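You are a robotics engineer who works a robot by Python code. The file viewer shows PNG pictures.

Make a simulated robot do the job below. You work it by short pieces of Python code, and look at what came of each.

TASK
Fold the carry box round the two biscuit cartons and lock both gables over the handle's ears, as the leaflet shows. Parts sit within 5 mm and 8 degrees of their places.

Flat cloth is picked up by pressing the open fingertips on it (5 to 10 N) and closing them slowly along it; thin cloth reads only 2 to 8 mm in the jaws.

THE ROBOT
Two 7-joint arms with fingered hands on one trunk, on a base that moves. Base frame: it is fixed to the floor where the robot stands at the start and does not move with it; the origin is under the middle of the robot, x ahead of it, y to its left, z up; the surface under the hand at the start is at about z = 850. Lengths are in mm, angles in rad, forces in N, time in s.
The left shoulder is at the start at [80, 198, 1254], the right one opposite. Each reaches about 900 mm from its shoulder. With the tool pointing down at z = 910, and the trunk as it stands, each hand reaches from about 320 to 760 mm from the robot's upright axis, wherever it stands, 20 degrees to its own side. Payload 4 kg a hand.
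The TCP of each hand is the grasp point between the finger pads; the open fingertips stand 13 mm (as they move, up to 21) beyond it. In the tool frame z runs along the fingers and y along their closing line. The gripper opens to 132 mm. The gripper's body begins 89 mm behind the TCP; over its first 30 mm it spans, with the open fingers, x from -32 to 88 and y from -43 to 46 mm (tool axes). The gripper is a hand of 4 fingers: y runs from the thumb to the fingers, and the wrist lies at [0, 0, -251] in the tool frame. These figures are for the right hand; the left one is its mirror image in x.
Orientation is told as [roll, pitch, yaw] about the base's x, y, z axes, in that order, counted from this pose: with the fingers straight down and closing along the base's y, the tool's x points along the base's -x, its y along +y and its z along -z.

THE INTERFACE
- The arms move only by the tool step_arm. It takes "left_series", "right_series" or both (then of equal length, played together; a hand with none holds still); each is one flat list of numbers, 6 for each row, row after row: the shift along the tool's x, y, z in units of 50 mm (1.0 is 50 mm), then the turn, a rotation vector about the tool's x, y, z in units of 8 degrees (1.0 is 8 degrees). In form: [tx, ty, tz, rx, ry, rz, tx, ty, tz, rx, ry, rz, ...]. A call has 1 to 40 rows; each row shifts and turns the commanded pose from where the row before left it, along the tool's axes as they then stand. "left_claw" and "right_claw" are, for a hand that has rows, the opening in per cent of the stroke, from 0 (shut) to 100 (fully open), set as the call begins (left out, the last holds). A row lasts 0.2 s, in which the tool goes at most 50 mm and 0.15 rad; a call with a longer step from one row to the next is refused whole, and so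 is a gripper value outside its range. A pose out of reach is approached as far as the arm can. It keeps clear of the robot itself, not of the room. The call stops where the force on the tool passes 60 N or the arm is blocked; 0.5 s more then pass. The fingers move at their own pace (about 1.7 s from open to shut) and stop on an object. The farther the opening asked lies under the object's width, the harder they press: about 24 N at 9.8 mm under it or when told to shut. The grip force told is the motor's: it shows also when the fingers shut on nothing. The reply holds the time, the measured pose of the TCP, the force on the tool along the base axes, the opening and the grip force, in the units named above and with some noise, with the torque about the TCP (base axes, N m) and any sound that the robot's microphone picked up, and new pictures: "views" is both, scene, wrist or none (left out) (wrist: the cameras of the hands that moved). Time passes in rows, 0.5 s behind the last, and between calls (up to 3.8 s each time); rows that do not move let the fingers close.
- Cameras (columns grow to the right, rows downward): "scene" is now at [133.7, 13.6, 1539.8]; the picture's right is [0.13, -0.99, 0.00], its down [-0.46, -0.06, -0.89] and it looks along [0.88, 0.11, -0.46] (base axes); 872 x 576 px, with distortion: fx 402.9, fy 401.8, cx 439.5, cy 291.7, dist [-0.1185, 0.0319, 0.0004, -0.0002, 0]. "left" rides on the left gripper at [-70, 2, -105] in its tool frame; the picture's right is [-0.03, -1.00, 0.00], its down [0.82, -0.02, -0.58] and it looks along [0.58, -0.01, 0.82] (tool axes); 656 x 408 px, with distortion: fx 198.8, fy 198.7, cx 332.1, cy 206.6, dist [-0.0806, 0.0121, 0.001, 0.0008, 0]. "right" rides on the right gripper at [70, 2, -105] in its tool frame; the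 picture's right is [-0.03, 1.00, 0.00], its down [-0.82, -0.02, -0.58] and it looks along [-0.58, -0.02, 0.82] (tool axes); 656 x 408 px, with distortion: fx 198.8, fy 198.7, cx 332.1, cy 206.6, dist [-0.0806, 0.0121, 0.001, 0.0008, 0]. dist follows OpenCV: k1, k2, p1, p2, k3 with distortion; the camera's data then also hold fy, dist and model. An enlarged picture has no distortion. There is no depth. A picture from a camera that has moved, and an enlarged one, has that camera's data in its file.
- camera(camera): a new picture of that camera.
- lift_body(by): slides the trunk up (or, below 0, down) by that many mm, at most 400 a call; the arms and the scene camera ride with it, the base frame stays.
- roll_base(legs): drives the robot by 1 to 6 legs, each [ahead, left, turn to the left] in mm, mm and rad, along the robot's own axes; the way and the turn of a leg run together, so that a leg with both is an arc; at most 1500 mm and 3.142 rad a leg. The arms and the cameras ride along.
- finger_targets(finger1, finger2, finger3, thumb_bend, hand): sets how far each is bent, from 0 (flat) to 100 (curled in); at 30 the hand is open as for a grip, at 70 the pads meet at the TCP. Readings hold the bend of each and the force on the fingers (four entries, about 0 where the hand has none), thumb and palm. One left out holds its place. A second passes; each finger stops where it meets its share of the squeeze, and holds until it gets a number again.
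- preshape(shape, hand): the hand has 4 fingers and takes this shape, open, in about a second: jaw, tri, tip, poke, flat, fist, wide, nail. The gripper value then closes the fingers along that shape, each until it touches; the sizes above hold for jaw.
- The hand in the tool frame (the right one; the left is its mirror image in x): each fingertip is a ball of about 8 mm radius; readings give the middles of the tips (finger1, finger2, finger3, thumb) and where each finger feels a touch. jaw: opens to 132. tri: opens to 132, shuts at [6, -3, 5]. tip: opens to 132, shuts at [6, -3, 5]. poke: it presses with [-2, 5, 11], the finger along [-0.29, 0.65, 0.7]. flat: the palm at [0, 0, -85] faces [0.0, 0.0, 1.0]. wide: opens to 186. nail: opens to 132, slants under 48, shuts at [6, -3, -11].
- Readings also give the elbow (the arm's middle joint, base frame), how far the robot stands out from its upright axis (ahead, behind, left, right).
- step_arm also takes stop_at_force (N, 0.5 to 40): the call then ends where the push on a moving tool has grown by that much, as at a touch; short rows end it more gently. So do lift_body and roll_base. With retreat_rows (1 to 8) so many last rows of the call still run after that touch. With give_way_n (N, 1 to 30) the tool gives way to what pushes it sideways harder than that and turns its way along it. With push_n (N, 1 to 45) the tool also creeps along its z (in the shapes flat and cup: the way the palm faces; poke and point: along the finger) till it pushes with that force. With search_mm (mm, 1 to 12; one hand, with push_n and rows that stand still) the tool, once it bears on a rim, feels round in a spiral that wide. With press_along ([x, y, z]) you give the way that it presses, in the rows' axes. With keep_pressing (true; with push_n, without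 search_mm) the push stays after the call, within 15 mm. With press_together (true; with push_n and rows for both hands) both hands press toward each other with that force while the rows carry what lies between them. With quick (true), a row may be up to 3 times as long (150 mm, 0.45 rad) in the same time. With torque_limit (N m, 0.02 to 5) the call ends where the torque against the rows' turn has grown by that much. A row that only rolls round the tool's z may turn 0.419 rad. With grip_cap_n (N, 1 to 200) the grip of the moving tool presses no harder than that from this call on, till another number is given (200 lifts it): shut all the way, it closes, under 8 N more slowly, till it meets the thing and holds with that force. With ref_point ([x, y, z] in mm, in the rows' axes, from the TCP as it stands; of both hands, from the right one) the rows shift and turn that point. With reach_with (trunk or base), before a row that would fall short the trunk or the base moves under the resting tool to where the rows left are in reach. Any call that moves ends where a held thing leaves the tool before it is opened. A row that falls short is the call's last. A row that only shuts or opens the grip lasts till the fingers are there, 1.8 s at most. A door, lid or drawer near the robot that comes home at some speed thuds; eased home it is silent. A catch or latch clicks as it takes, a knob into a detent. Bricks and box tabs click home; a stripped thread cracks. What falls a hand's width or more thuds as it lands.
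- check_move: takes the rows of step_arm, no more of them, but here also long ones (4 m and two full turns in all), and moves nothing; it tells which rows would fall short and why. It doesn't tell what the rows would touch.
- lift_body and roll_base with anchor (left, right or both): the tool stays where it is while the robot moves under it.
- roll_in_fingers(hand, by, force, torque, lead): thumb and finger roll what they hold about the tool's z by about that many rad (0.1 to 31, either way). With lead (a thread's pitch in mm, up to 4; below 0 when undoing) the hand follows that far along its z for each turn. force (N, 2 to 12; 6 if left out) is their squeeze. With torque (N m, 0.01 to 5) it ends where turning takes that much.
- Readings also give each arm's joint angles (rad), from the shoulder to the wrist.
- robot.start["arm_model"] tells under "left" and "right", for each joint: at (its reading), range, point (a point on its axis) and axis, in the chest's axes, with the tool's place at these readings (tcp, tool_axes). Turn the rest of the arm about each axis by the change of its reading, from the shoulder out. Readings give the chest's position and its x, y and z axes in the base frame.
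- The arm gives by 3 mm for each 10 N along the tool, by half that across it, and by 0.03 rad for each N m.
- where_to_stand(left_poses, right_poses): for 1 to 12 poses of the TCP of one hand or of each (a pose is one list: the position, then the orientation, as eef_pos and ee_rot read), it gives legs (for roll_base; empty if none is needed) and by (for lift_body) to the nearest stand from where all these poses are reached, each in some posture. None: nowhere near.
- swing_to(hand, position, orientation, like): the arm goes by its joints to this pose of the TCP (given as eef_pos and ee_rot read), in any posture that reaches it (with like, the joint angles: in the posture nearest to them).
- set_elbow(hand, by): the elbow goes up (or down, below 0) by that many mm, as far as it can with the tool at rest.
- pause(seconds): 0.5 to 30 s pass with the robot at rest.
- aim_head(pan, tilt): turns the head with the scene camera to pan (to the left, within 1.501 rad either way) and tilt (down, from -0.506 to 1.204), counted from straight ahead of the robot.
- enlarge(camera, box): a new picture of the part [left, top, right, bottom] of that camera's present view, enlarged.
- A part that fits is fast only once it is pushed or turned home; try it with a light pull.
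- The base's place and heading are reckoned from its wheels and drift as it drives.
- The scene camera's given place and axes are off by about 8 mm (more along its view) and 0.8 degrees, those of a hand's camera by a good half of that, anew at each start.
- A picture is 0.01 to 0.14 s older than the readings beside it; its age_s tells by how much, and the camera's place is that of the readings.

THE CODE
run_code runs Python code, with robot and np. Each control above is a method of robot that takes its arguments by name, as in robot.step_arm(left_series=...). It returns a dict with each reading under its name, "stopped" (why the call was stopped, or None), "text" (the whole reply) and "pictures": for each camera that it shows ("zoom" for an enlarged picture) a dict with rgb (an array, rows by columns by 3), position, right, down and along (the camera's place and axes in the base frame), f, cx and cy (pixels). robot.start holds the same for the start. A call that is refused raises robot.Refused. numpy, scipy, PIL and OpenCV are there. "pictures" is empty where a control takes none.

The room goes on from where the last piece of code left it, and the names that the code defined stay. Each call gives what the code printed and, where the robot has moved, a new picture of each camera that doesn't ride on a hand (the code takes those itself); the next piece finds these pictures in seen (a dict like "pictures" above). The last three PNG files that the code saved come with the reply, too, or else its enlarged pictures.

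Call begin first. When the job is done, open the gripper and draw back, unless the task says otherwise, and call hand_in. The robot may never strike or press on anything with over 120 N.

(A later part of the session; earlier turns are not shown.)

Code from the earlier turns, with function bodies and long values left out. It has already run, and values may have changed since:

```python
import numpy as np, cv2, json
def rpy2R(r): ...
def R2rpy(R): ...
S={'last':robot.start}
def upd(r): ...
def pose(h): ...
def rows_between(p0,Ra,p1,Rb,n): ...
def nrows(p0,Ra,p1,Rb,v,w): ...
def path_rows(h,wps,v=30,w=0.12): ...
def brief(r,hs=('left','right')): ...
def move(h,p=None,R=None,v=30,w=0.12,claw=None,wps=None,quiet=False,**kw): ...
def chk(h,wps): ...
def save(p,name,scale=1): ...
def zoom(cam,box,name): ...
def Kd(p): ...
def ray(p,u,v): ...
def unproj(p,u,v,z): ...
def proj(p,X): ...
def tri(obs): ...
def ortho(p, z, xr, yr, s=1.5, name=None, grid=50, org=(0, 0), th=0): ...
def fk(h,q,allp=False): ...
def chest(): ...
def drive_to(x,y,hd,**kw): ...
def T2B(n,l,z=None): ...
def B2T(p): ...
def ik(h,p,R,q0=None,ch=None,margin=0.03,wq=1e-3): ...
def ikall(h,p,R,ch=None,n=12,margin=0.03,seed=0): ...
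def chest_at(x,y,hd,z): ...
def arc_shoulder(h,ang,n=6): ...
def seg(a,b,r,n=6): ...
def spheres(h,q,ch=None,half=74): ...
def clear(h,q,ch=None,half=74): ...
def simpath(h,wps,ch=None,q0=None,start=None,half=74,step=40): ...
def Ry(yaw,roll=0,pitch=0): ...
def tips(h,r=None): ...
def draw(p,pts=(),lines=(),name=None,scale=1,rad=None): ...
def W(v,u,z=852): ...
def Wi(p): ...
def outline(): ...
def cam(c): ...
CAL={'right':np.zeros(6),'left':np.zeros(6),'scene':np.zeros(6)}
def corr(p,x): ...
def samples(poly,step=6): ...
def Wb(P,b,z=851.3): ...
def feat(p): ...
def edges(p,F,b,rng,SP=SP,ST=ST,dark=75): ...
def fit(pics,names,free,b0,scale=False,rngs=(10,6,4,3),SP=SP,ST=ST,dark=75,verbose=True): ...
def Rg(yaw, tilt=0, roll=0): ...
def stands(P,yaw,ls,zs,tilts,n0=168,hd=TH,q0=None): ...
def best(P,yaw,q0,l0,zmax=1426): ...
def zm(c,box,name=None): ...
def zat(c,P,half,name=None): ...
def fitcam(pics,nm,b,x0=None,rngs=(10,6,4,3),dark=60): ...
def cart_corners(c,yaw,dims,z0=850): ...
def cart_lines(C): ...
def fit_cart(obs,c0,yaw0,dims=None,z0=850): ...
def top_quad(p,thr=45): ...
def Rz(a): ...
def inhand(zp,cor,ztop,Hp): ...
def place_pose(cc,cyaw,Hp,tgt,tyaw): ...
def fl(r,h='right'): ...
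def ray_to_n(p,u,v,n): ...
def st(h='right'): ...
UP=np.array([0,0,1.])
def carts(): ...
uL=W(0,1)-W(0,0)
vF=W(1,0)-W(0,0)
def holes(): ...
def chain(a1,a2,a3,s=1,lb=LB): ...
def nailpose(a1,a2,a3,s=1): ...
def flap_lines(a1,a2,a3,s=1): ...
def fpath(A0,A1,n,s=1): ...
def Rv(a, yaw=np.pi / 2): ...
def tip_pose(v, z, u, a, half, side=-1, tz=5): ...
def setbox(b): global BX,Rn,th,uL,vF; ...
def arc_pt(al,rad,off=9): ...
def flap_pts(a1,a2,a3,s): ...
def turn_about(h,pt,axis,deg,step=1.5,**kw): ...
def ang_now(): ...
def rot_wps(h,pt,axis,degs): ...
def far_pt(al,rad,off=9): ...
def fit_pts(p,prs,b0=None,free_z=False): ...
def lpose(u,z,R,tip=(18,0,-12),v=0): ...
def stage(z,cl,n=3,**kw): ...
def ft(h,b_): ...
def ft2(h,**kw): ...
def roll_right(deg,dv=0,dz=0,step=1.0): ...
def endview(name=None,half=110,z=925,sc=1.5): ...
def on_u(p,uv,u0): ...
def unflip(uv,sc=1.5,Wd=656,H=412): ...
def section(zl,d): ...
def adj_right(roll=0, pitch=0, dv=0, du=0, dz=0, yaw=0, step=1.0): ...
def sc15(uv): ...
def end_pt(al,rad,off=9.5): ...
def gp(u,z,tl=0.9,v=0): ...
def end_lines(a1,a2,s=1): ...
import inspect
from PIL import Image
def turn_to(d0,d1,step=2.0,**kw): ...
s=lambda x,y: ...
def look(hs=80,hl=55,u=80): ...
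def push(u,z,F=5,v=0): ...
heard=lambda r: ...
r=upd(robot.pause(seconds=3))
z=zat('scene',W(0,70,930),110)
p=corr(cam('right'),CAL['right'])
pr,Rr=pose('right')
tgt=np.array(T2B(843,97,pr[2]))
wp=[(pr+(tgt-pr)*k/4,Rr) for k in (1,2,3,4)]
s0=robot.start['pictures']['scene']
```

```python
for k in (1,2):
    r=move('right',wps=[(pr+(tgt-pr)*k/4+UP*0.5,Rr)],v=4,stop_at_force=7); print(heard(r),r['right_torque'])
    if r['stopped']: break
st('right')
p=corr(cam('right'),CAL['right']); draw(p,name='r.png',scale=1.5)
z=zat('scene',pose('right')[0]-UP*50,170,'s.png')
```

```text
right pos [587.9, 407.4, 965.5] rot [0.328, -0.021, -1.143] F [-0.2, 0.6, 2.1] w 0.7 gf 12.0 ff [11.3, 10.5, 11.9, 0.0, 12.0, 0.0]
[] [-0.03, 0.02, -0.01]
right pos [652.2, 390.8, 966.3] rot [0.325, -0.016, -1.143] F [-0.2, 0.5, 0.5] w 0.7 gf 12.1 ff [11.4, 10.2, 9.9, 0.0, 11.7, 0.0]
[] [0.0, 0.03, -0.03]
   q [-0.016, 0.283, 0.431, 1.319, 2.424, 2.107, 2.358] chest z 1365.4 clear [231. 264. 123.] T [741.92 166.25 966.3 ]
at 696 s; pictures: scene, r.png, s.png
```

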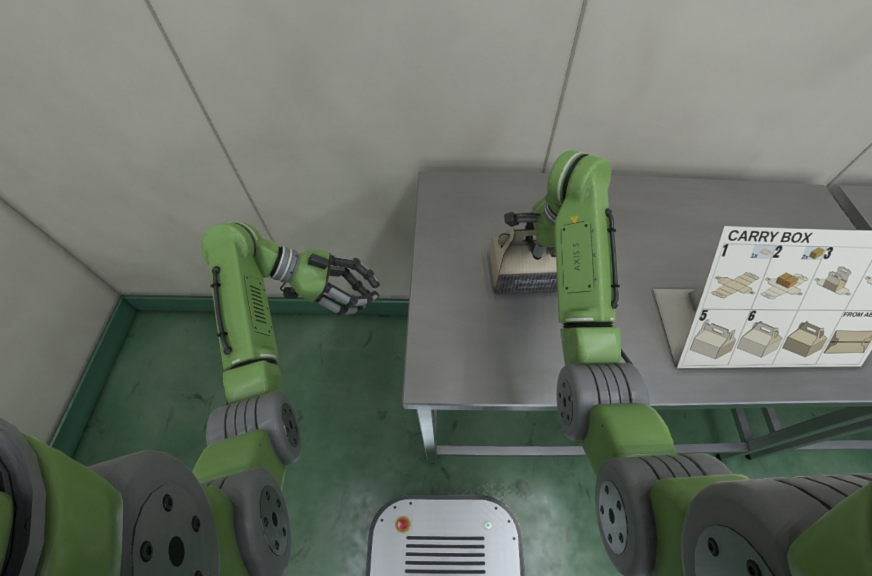

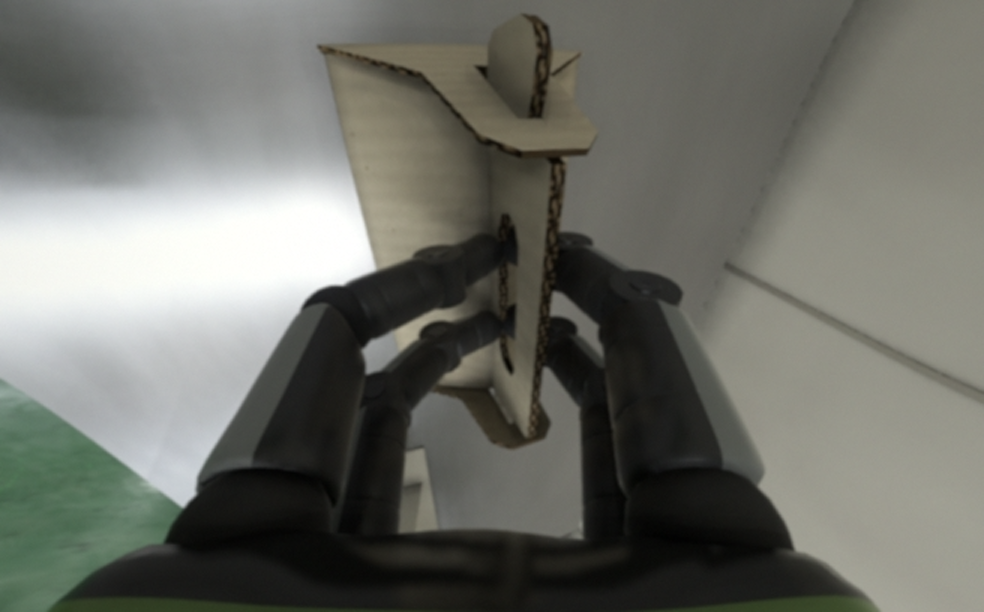

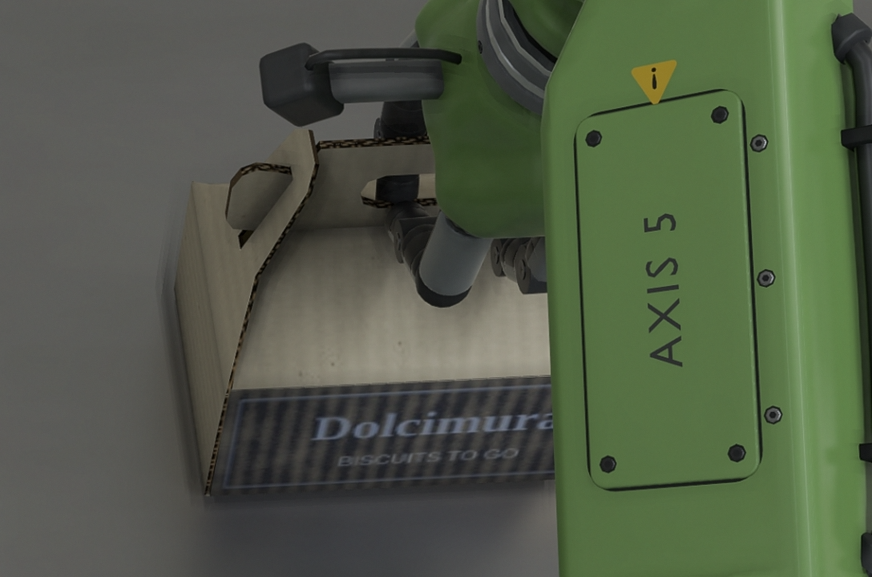

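```python
for k in (3,4):
    r=move('right',wps=[(pr+(tgt-pr)*k/4,Rr)],v=4,stop_at_force=7); print(heard(r),r['right_torque'])
    if r['stopped']: break
st('right')
r=upd(robot.pause(seconds=1.5)); print(r['right_mean force'],r['right_torque'],r['right_eef_pos'])
for i in range(3):
    if r['right_mean force'][2]>2.5: break
    r=adj_right(dz=-1.0); print(heard(r))
p=corr(cam('right'),CAL['right']); draw(p,name='r.png',scale=1.5)
z=zat('scene',pose('right')[0]-UP*50,170,'s.png')
```

```text
right pos [708.5, 373.8, 968.0] rot [0.33, -0.026, -1.143] F [0.2, -0.8, -1.2] w 0.8 gf 11.6 ff [11.0, 9.8, 9.3, 0.1, 11.7, 0.0]
[] [-0.01, -0.01, 0.02]
right pos [771.6, 356.5, 966.8] rot [0.329, -0.017, -1.144] F [-0.2, -0.5, 0.1] w 0.8 gf 12.4 ff [11.0, 9.9, 9.3, 0.1, 11.6, 0.1]
[] [-0.01, -0.01, 0.0]
   q [0.113, 0.747, 0.185, 0.871, 2.634, 1.778, 2.4] chest z 1366.4 clear [179. 162. 125.] T [844.52  96.19 966.8 ]
[-0.03, 0.09, -0.11] [-0.05, -0.03, 0.01] [771.4, 356.6, 966.8]
R [ 187.2  -152.54  966.  ] [0.329, -0.017, -1.144] w 0.8 F(v,u,z) [-0.11  0.29 -0.17] T [-0.02 -0.   -0.02] [[199.6, -134.1, 962.1], [199.6, -170.0, 963.0], [185.6, -170.8, 962.4], [185.6, -135.6, 963.0]]
[]
R [ 187.47 -152.43  965.6 ] [0.33, -0.018, -1.144] w 0.8 F(v,u,z) [ 0.77  0.   -0.07] T [ 0.02  0.   -0.02] [[199.8, -134.0, 961.7], [199.8, -169.9, 962.7], [185.9, -170.7, 962.0], [185.8, -135.5, 962.6]]
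[]
R [ 186.41 -152.84  964.9 ] [0.331, -0.016, -1.143] w 1.1 F(v,u,z) [ 0.97 -0.49  1.98] T [0.02 0.04 0.  ] [[198.8, -134.4, 961.0], [198.8, -170.3, 961.9], [184.4, -171.2, 962.8], [184.7, -135.9, 961.9]]
[]
at 713 s; pictures: scene, r.png, s.png
```

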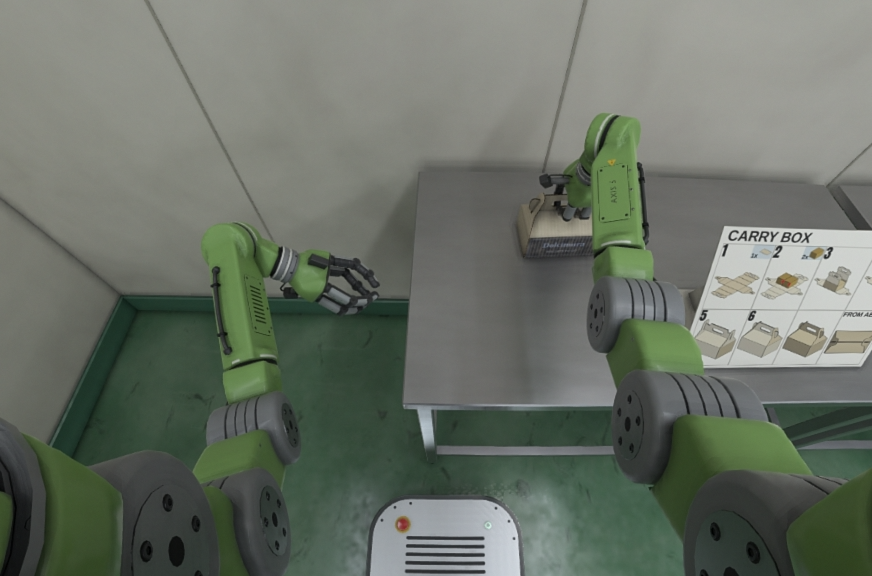

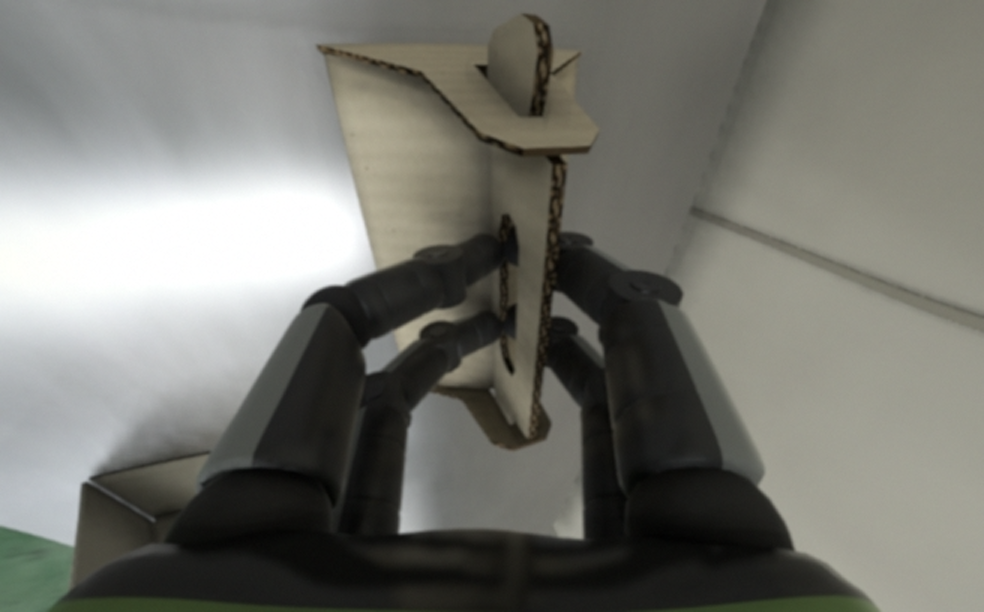

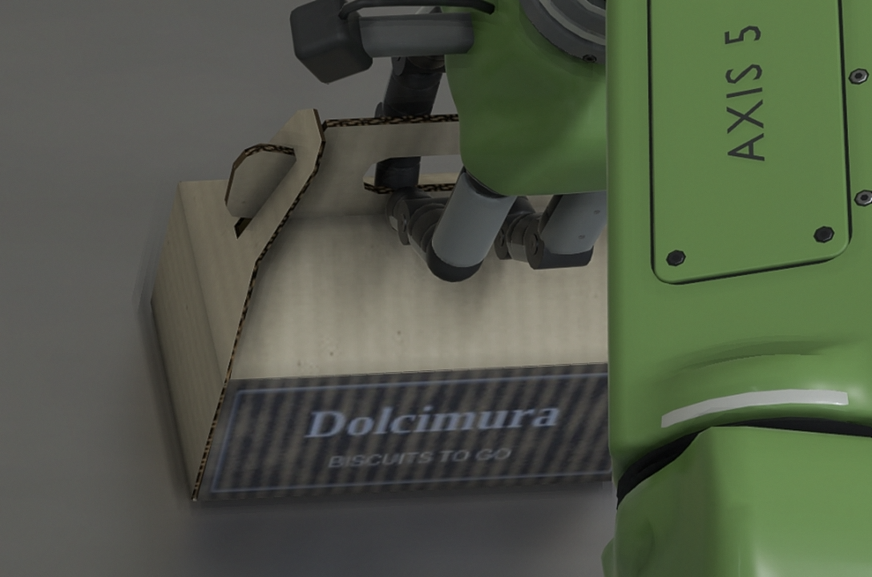

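```python
p1,R1=pose('right')
up=list(map(float,R1.T@UP*1.5/50))+[0,0,0]
r=upd(robot.step_arm(right_series=[0]*6+up*4+[0]*6,right_claw=20)); brief(r,('right',)); print(heard(r))
p=corr(cam('right'),CAL['right']); draw(p,name='r0.png',scale=1.5)
r=upd(robot.step_arm(right_series=up*4+[0]*6,right_claw=45)); brief(r,('right',)); print(heard(r))
r=move('right',wps=[(pose('right')[0]+UP*70,R1)],v=10,stop_at_force=4); print(heard(r))
p=corr(cam('right'),CAL['right']); draw(p,name='r.png',scale=1.5)
z=zat('scene',p1-UP*50,170,'s.png')
```

```text
right pos [769.6, 355.5, 971.3] rot [0.331, -0.016, -1.143] F [0.4, -0.1, 0.7] w 27.2 gf 0.0 ff [0.0, 0.1, 0.1, 0.1, 0.0, 0.1]
[]
right pos [771.0, 355.6, 977.2] rot [0.331, -0.016, -1.143] F [-0.1, 0.4, 1.3] w 58.2 gf 0.1 ff [0.1, 0.1, 0.0, 0.1, 0.0, 0.0]
[]
right pos [770.8, 356.5, 1046.2] rot [0.332, -0.019, -1.143] F [0.5, -0.2, 0.3] w 58.5 gf 0.0 ff [0.0, 0.1, 0.0, 0.0, 0.0, 0.1]
[]
at 720 s; pictures: scene, r0.png, r.png, s.png
```

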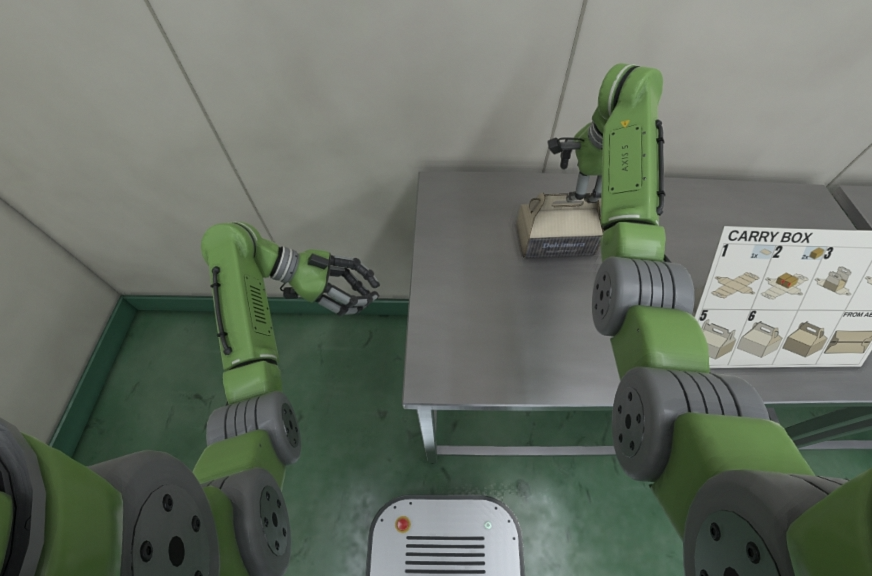

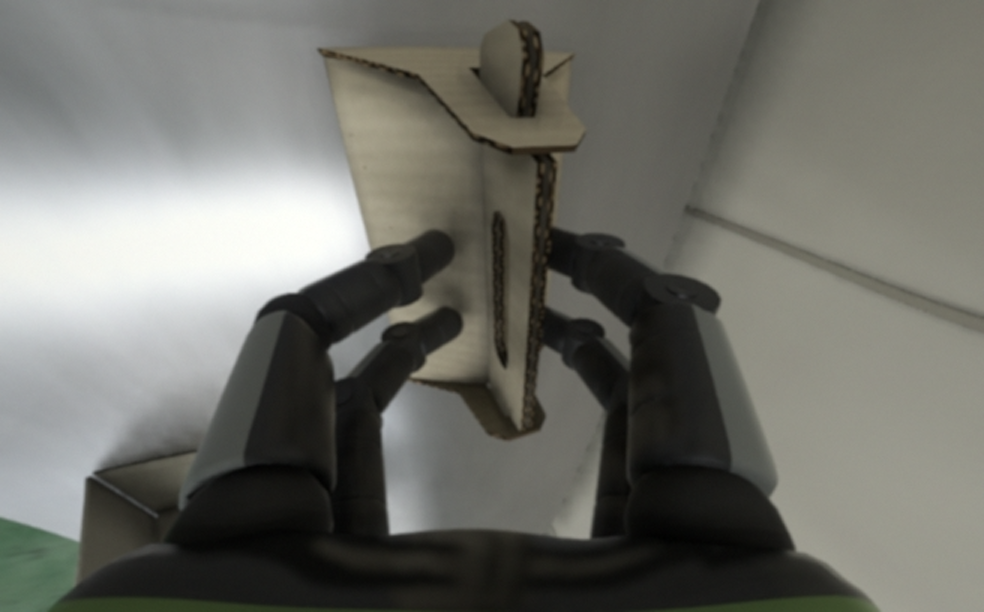

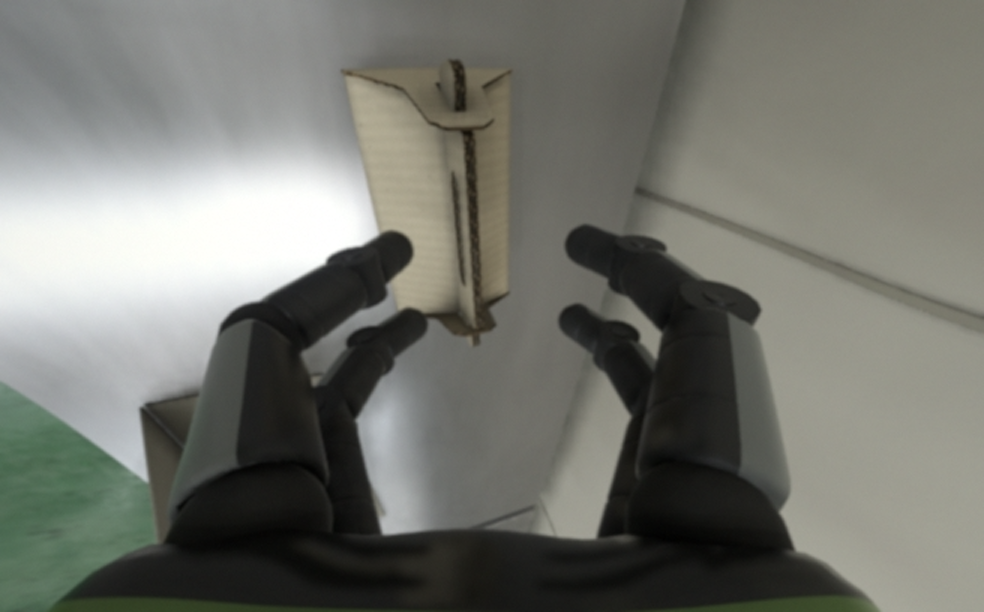

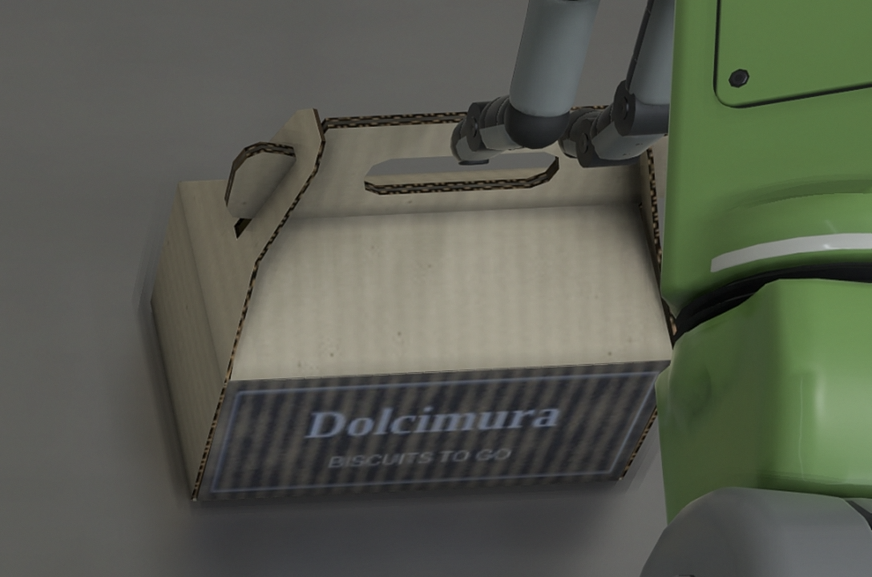

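```python
p2,R2=pose('right')
wp=[(p2+UP*30,R2),(p2+UP*30-uL*100+vF*15,R2)]
chk('right',wp); simpath('right',wp)
r=move('right',wps=wp,v=20,claw=100,stop_at_force=4); print(heard(r))
c=np.array([p1[0],p1[1],950])+vF*5
z=zat('right',c,135); draw(z,name='r.png',scale=1.8)
z=zat('right',c-uL*65+UP*20,55); draw(z,name='r2.png',scale=1.5)
z=zat('right',c+uL*65+UP*20,55); draw(z,name='r3.png',scale=1.5)
```

```text
every row is in reach
right fingertips at the last pose, as now bent (base frame): [[850.0, 302.0, 1083.0], [866.0, 270.0, 1083.0], [800.0, 240.0, 1059.0], [786.0, 272.0, 1058.0]]
  -> [ 844.   96. 1076.] q [0.11 0.8  0.34 0.88 2.47 2.09 2.25] err 0 0.00 clear leaflet,wall,table [199. 159. 232.]
  -> [ 868.   -2. 1076.] q [0.27 1.05 0.16 0.66 2.63 1.88 2.2 ] err 0 0.00 clear leaflet,wall,table [141. 135. 232.]
right pos [823.1, 270.1, 1076.6] rot [0.33, -0.017, -1.143] F [-0.3, 0.7, -0.4] w 130.4 gf 0.0 ff [0.1, 0.0, 0.0, 0.1, 0.0, 0.0]
[]
at 725 s; pictures: scene, r.png, r2.png, r3.png
```

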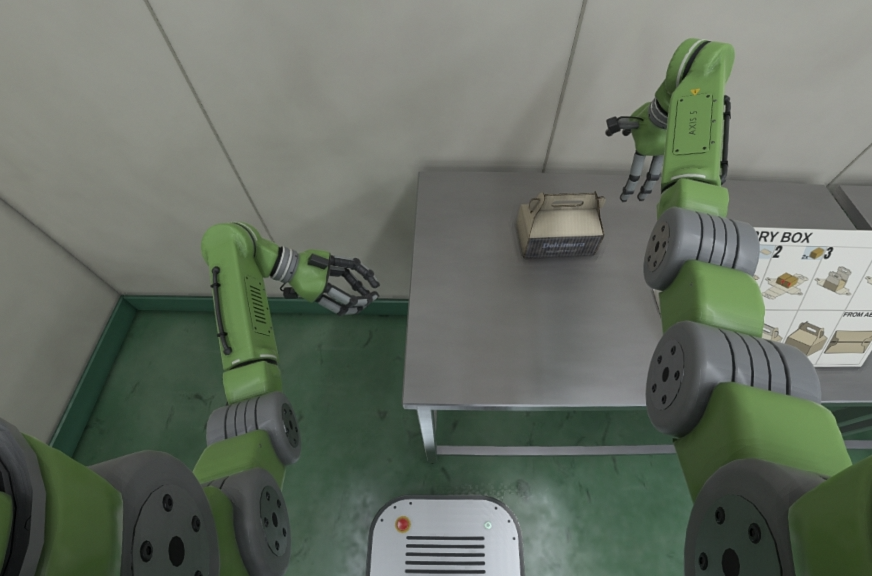

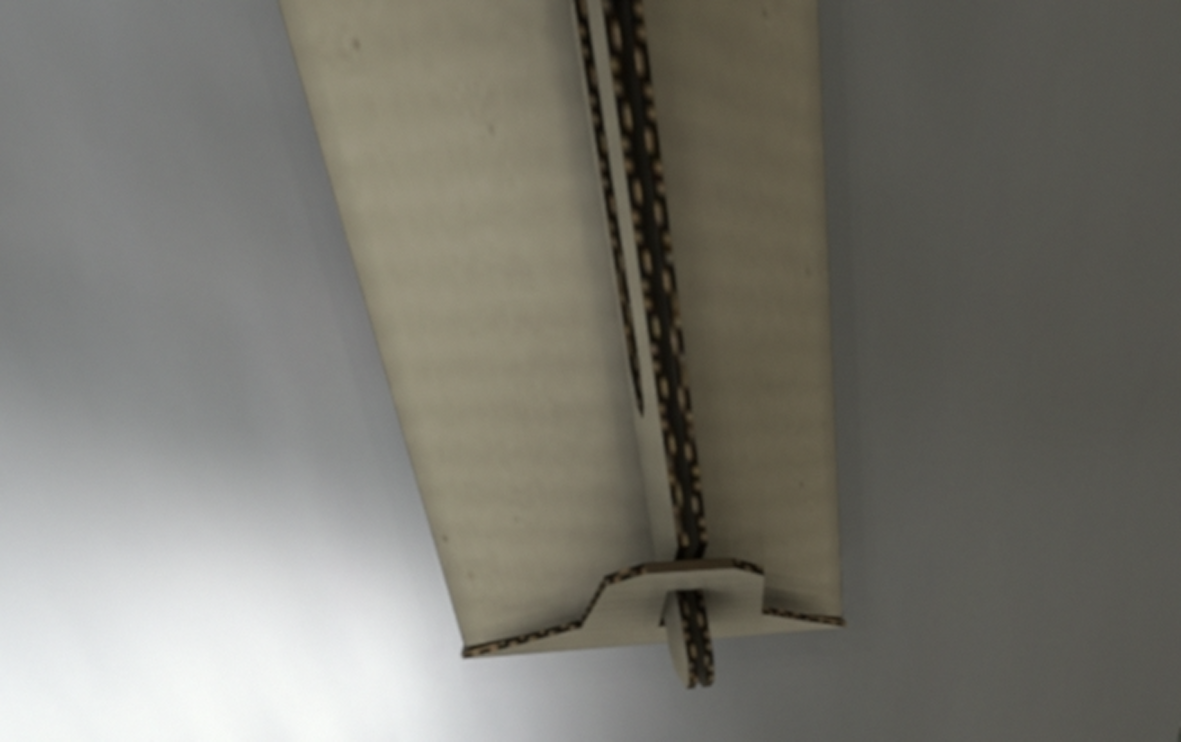

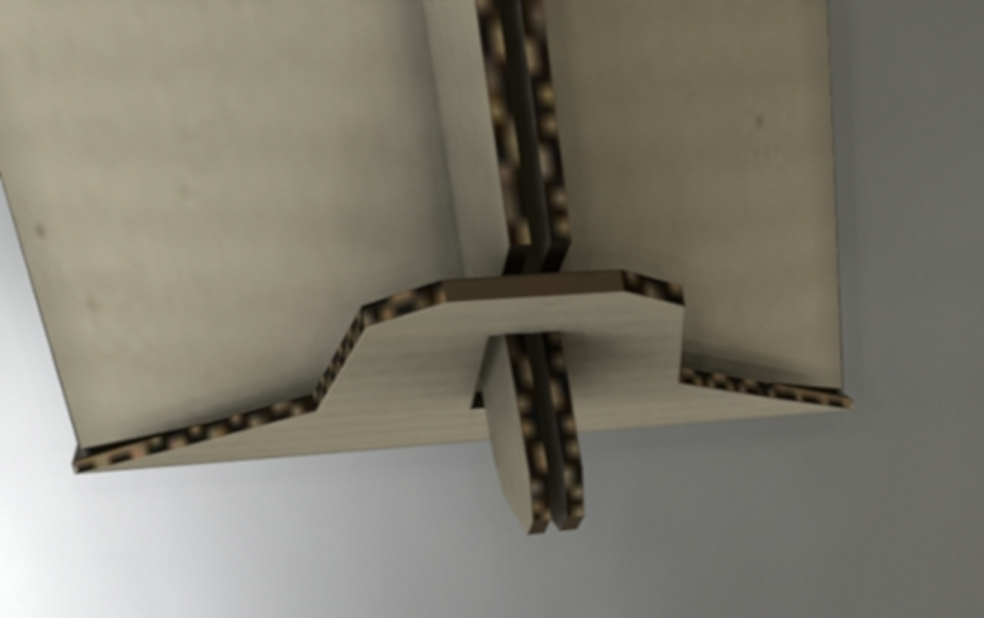

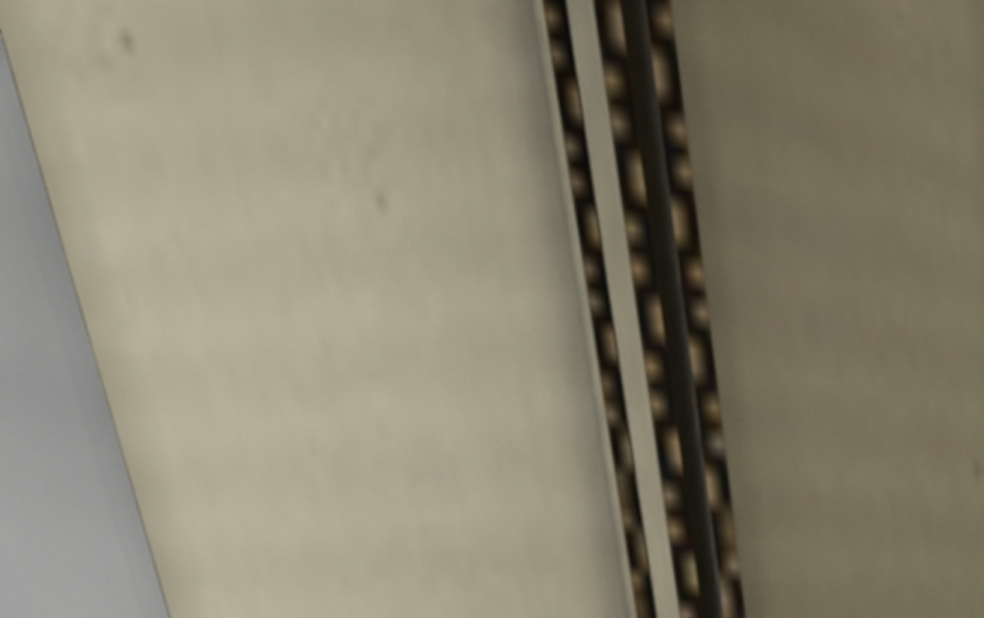

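```python
z=zat('scene',c-UP*20,135,'s.png')
p3,R3=pose('right')
r=move('right',wps=[(p3+uL*130,R3)],v=25,stop_at_force=4); print(heard(r))
z=zat('right',c+uL*65+UP*20,55); draw(z,name='r2.png',scale=1.5)
z=zat('right',c,170); draw(z,name='r.png',scale=1.5)
wp=[(np.array(T2B(700,130,1110)),R3),(np.array(T2B(560,100,1130)),R3)]
chk('right',wp); simpath('right',wp)
```

```text
right pos [771.2, 388.8, 1076.7] rot [0.33, -0.017, -1.143] F [-0.7, -0.1, 0.4] w 130.4 gf 0.1 ff [0.0, 0.0, 0.1, 0.0, 0.0, 0.0]
[]
every row is in reach
right fingertips at the last pose, as now bent (base frame): [[558.0, 318.0, 1148.0], [573.0, 285.0, 1148.0], [446.0, 226.0, 1100.0], [431.0, 259.0, 1099.0]]
  -> [ 700.  130. 1110.] q [0.06 0.12 1.02 1.2  2.03 2.69 1.87] err 0 0.00 clear leaflet,wall,table [205. 187. 241.]
  -> [ 560.  100. 1130.] q [ 0.18 -0.65  1.63  1.41  1.95  2.83  1.66] err 1 0.01 clear leaflet,wall,table [200. 338. 271.]
at 731 s; pictures: scene, s.png, r2.png, r.png
```

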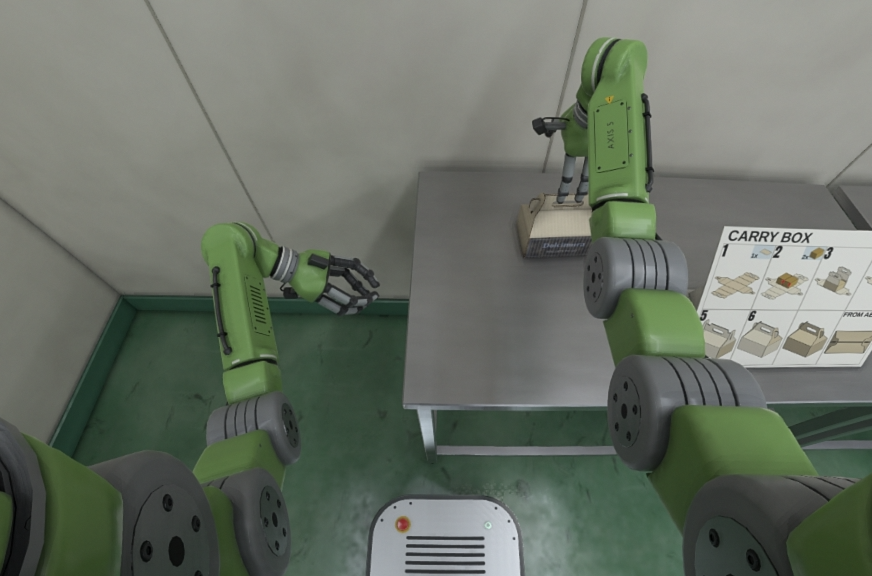

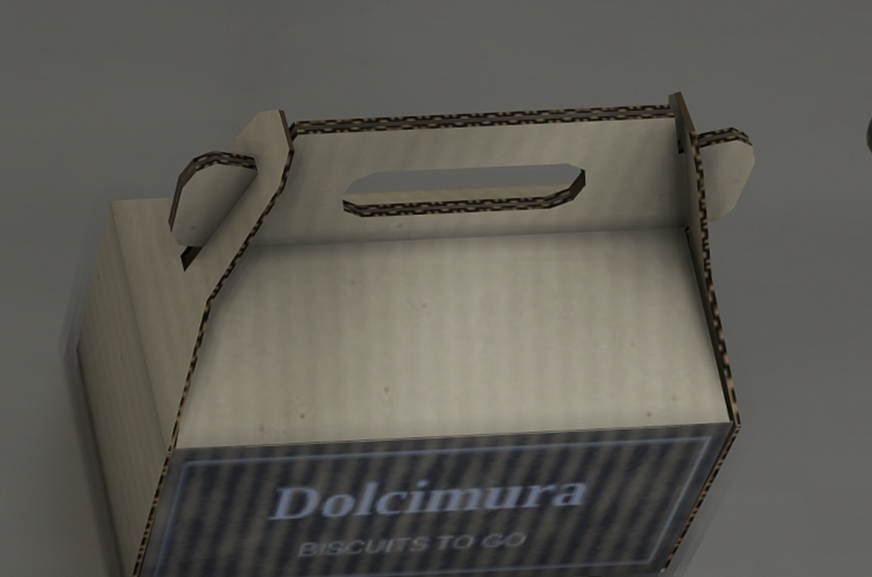

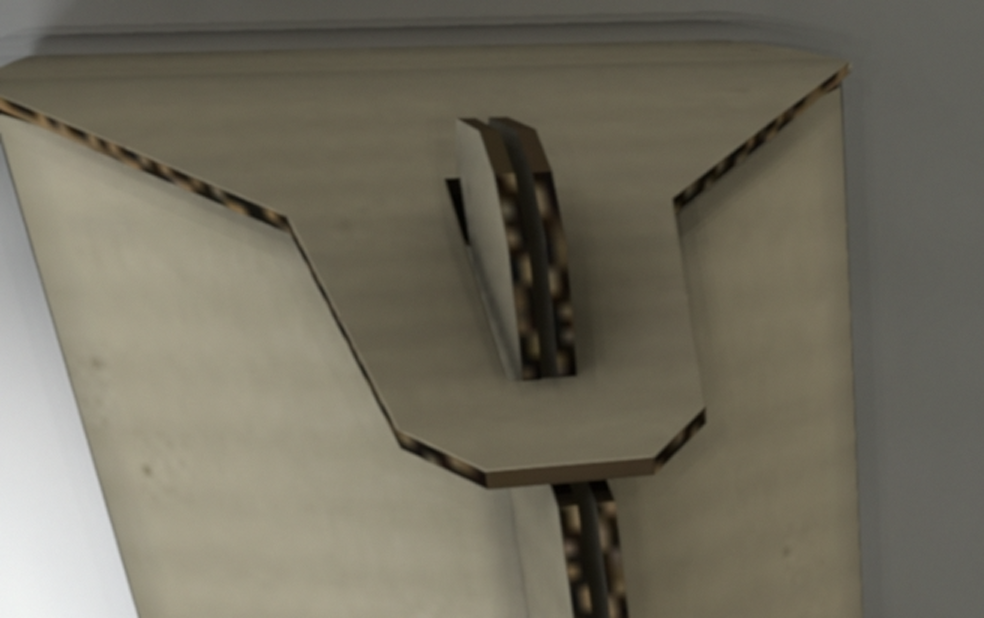

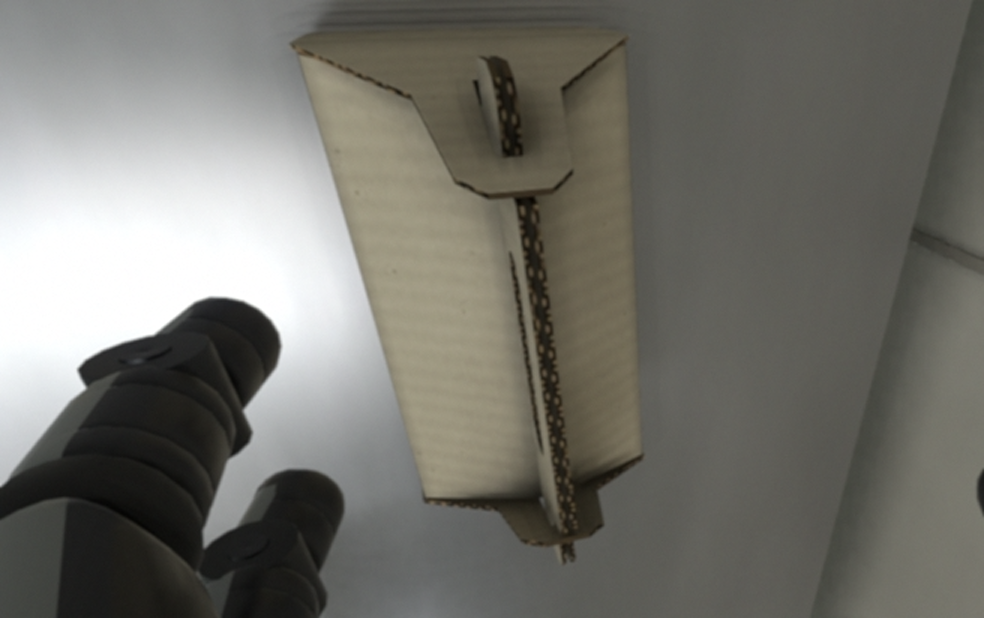

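```python
r=move('right',wps=[(np.array(T2B(720,120,1100)),R3),(np.array(T2B(600,90,1110)),R3)],v=30,stop_at_force=5); print(heard(r)); st('right')
r=move('left',wps=[gp(300,1000)],v=30,claw=100); print(heard(r))
r=upd(robot.pause(seconds=10)); print(heard(r), r['left_gripper_width'], r['right_gripper_width'])
z=zat('scene',c-UP*35,170,'s.png')
z=zm('scene',[670,215,872,380],'leaf.png')
p=cam('right'); Image.fromarray(p['rgb']).save('r.png')
```

```text
right pos [540.6, 275.0, 1108.3] rot [0.33, -0.017, -1.143] F [-0.2, 0.7, -0.1] w 130.4 gf 0.1 ff [0.0, 0.0, 0.0, 0.0, 0.0, 0.0]
[]
   q [0.192, -0.438, 1.461, 1.319, 2.061, 2.71, 1.756] chest z 1367.9 clear [187. 406. 264.] T [ 599.61   91.35 1108.3 ]
left pos [410.1, 710.6, 988.6] rot [-0.008, 0.903, 1.973] F [-1.1, 1.2, -0.2] w 69.2 gf 0.0 ff [0.0, 0.0, 0.0, 0.0, 0.0, 0.1]
[]
[] 131.6 130.4
at 754 s; pictures: scene, s.png, leaf.png, r.png
```

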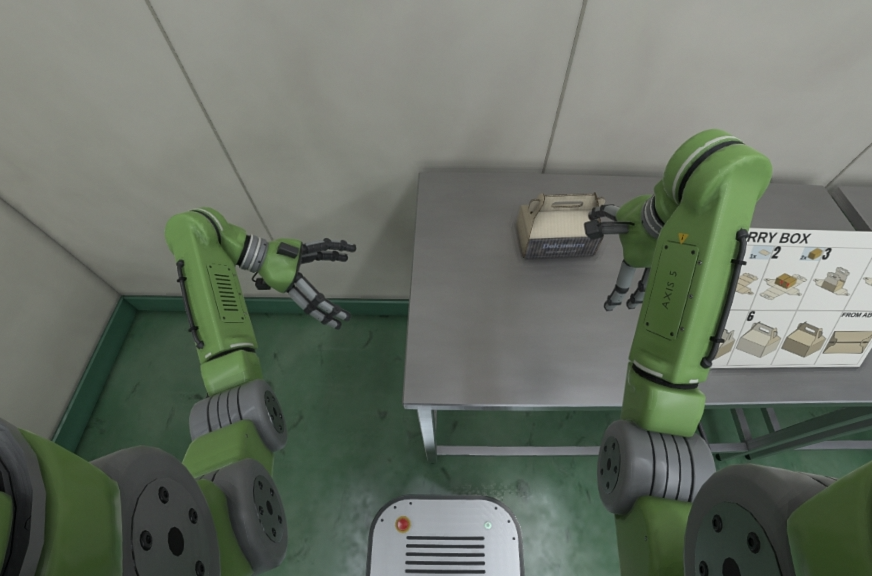

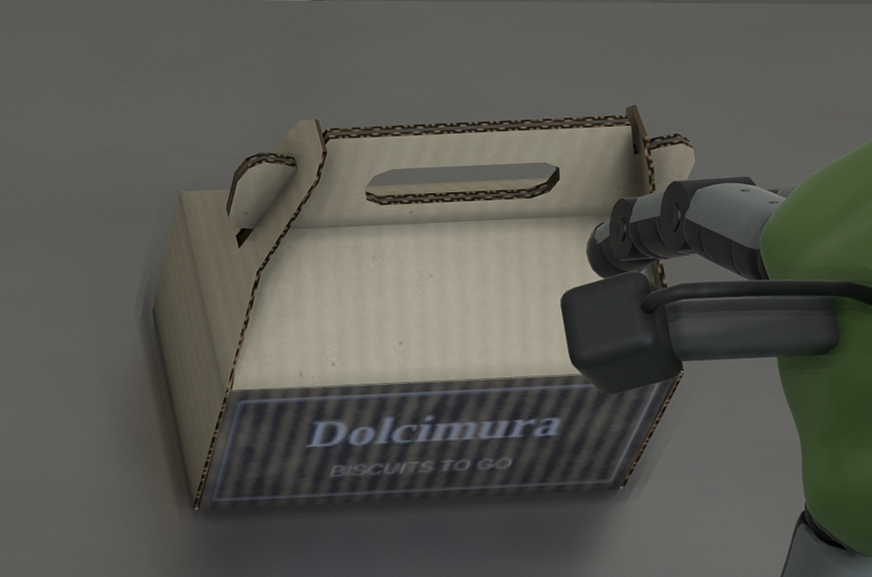

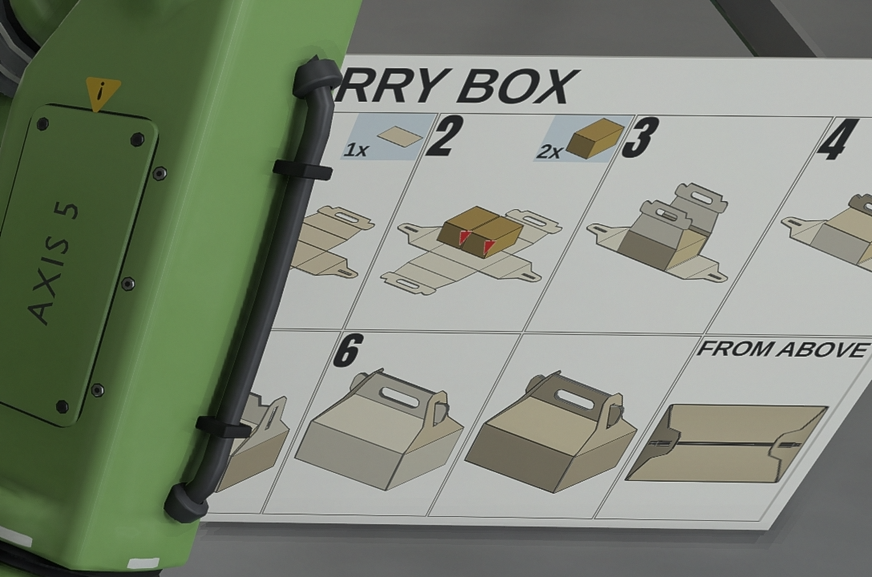

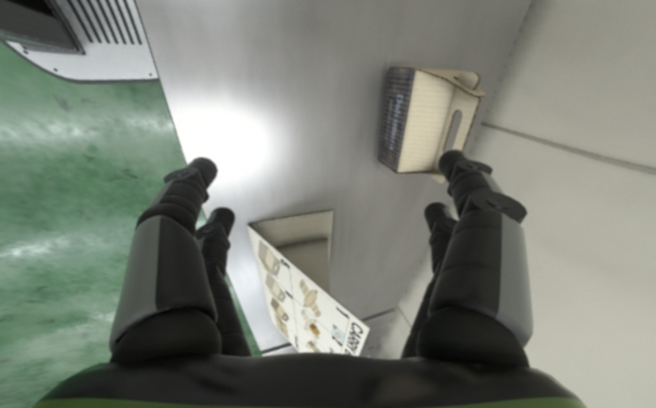

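Request:
hand_in()

```text
Handed in.
```

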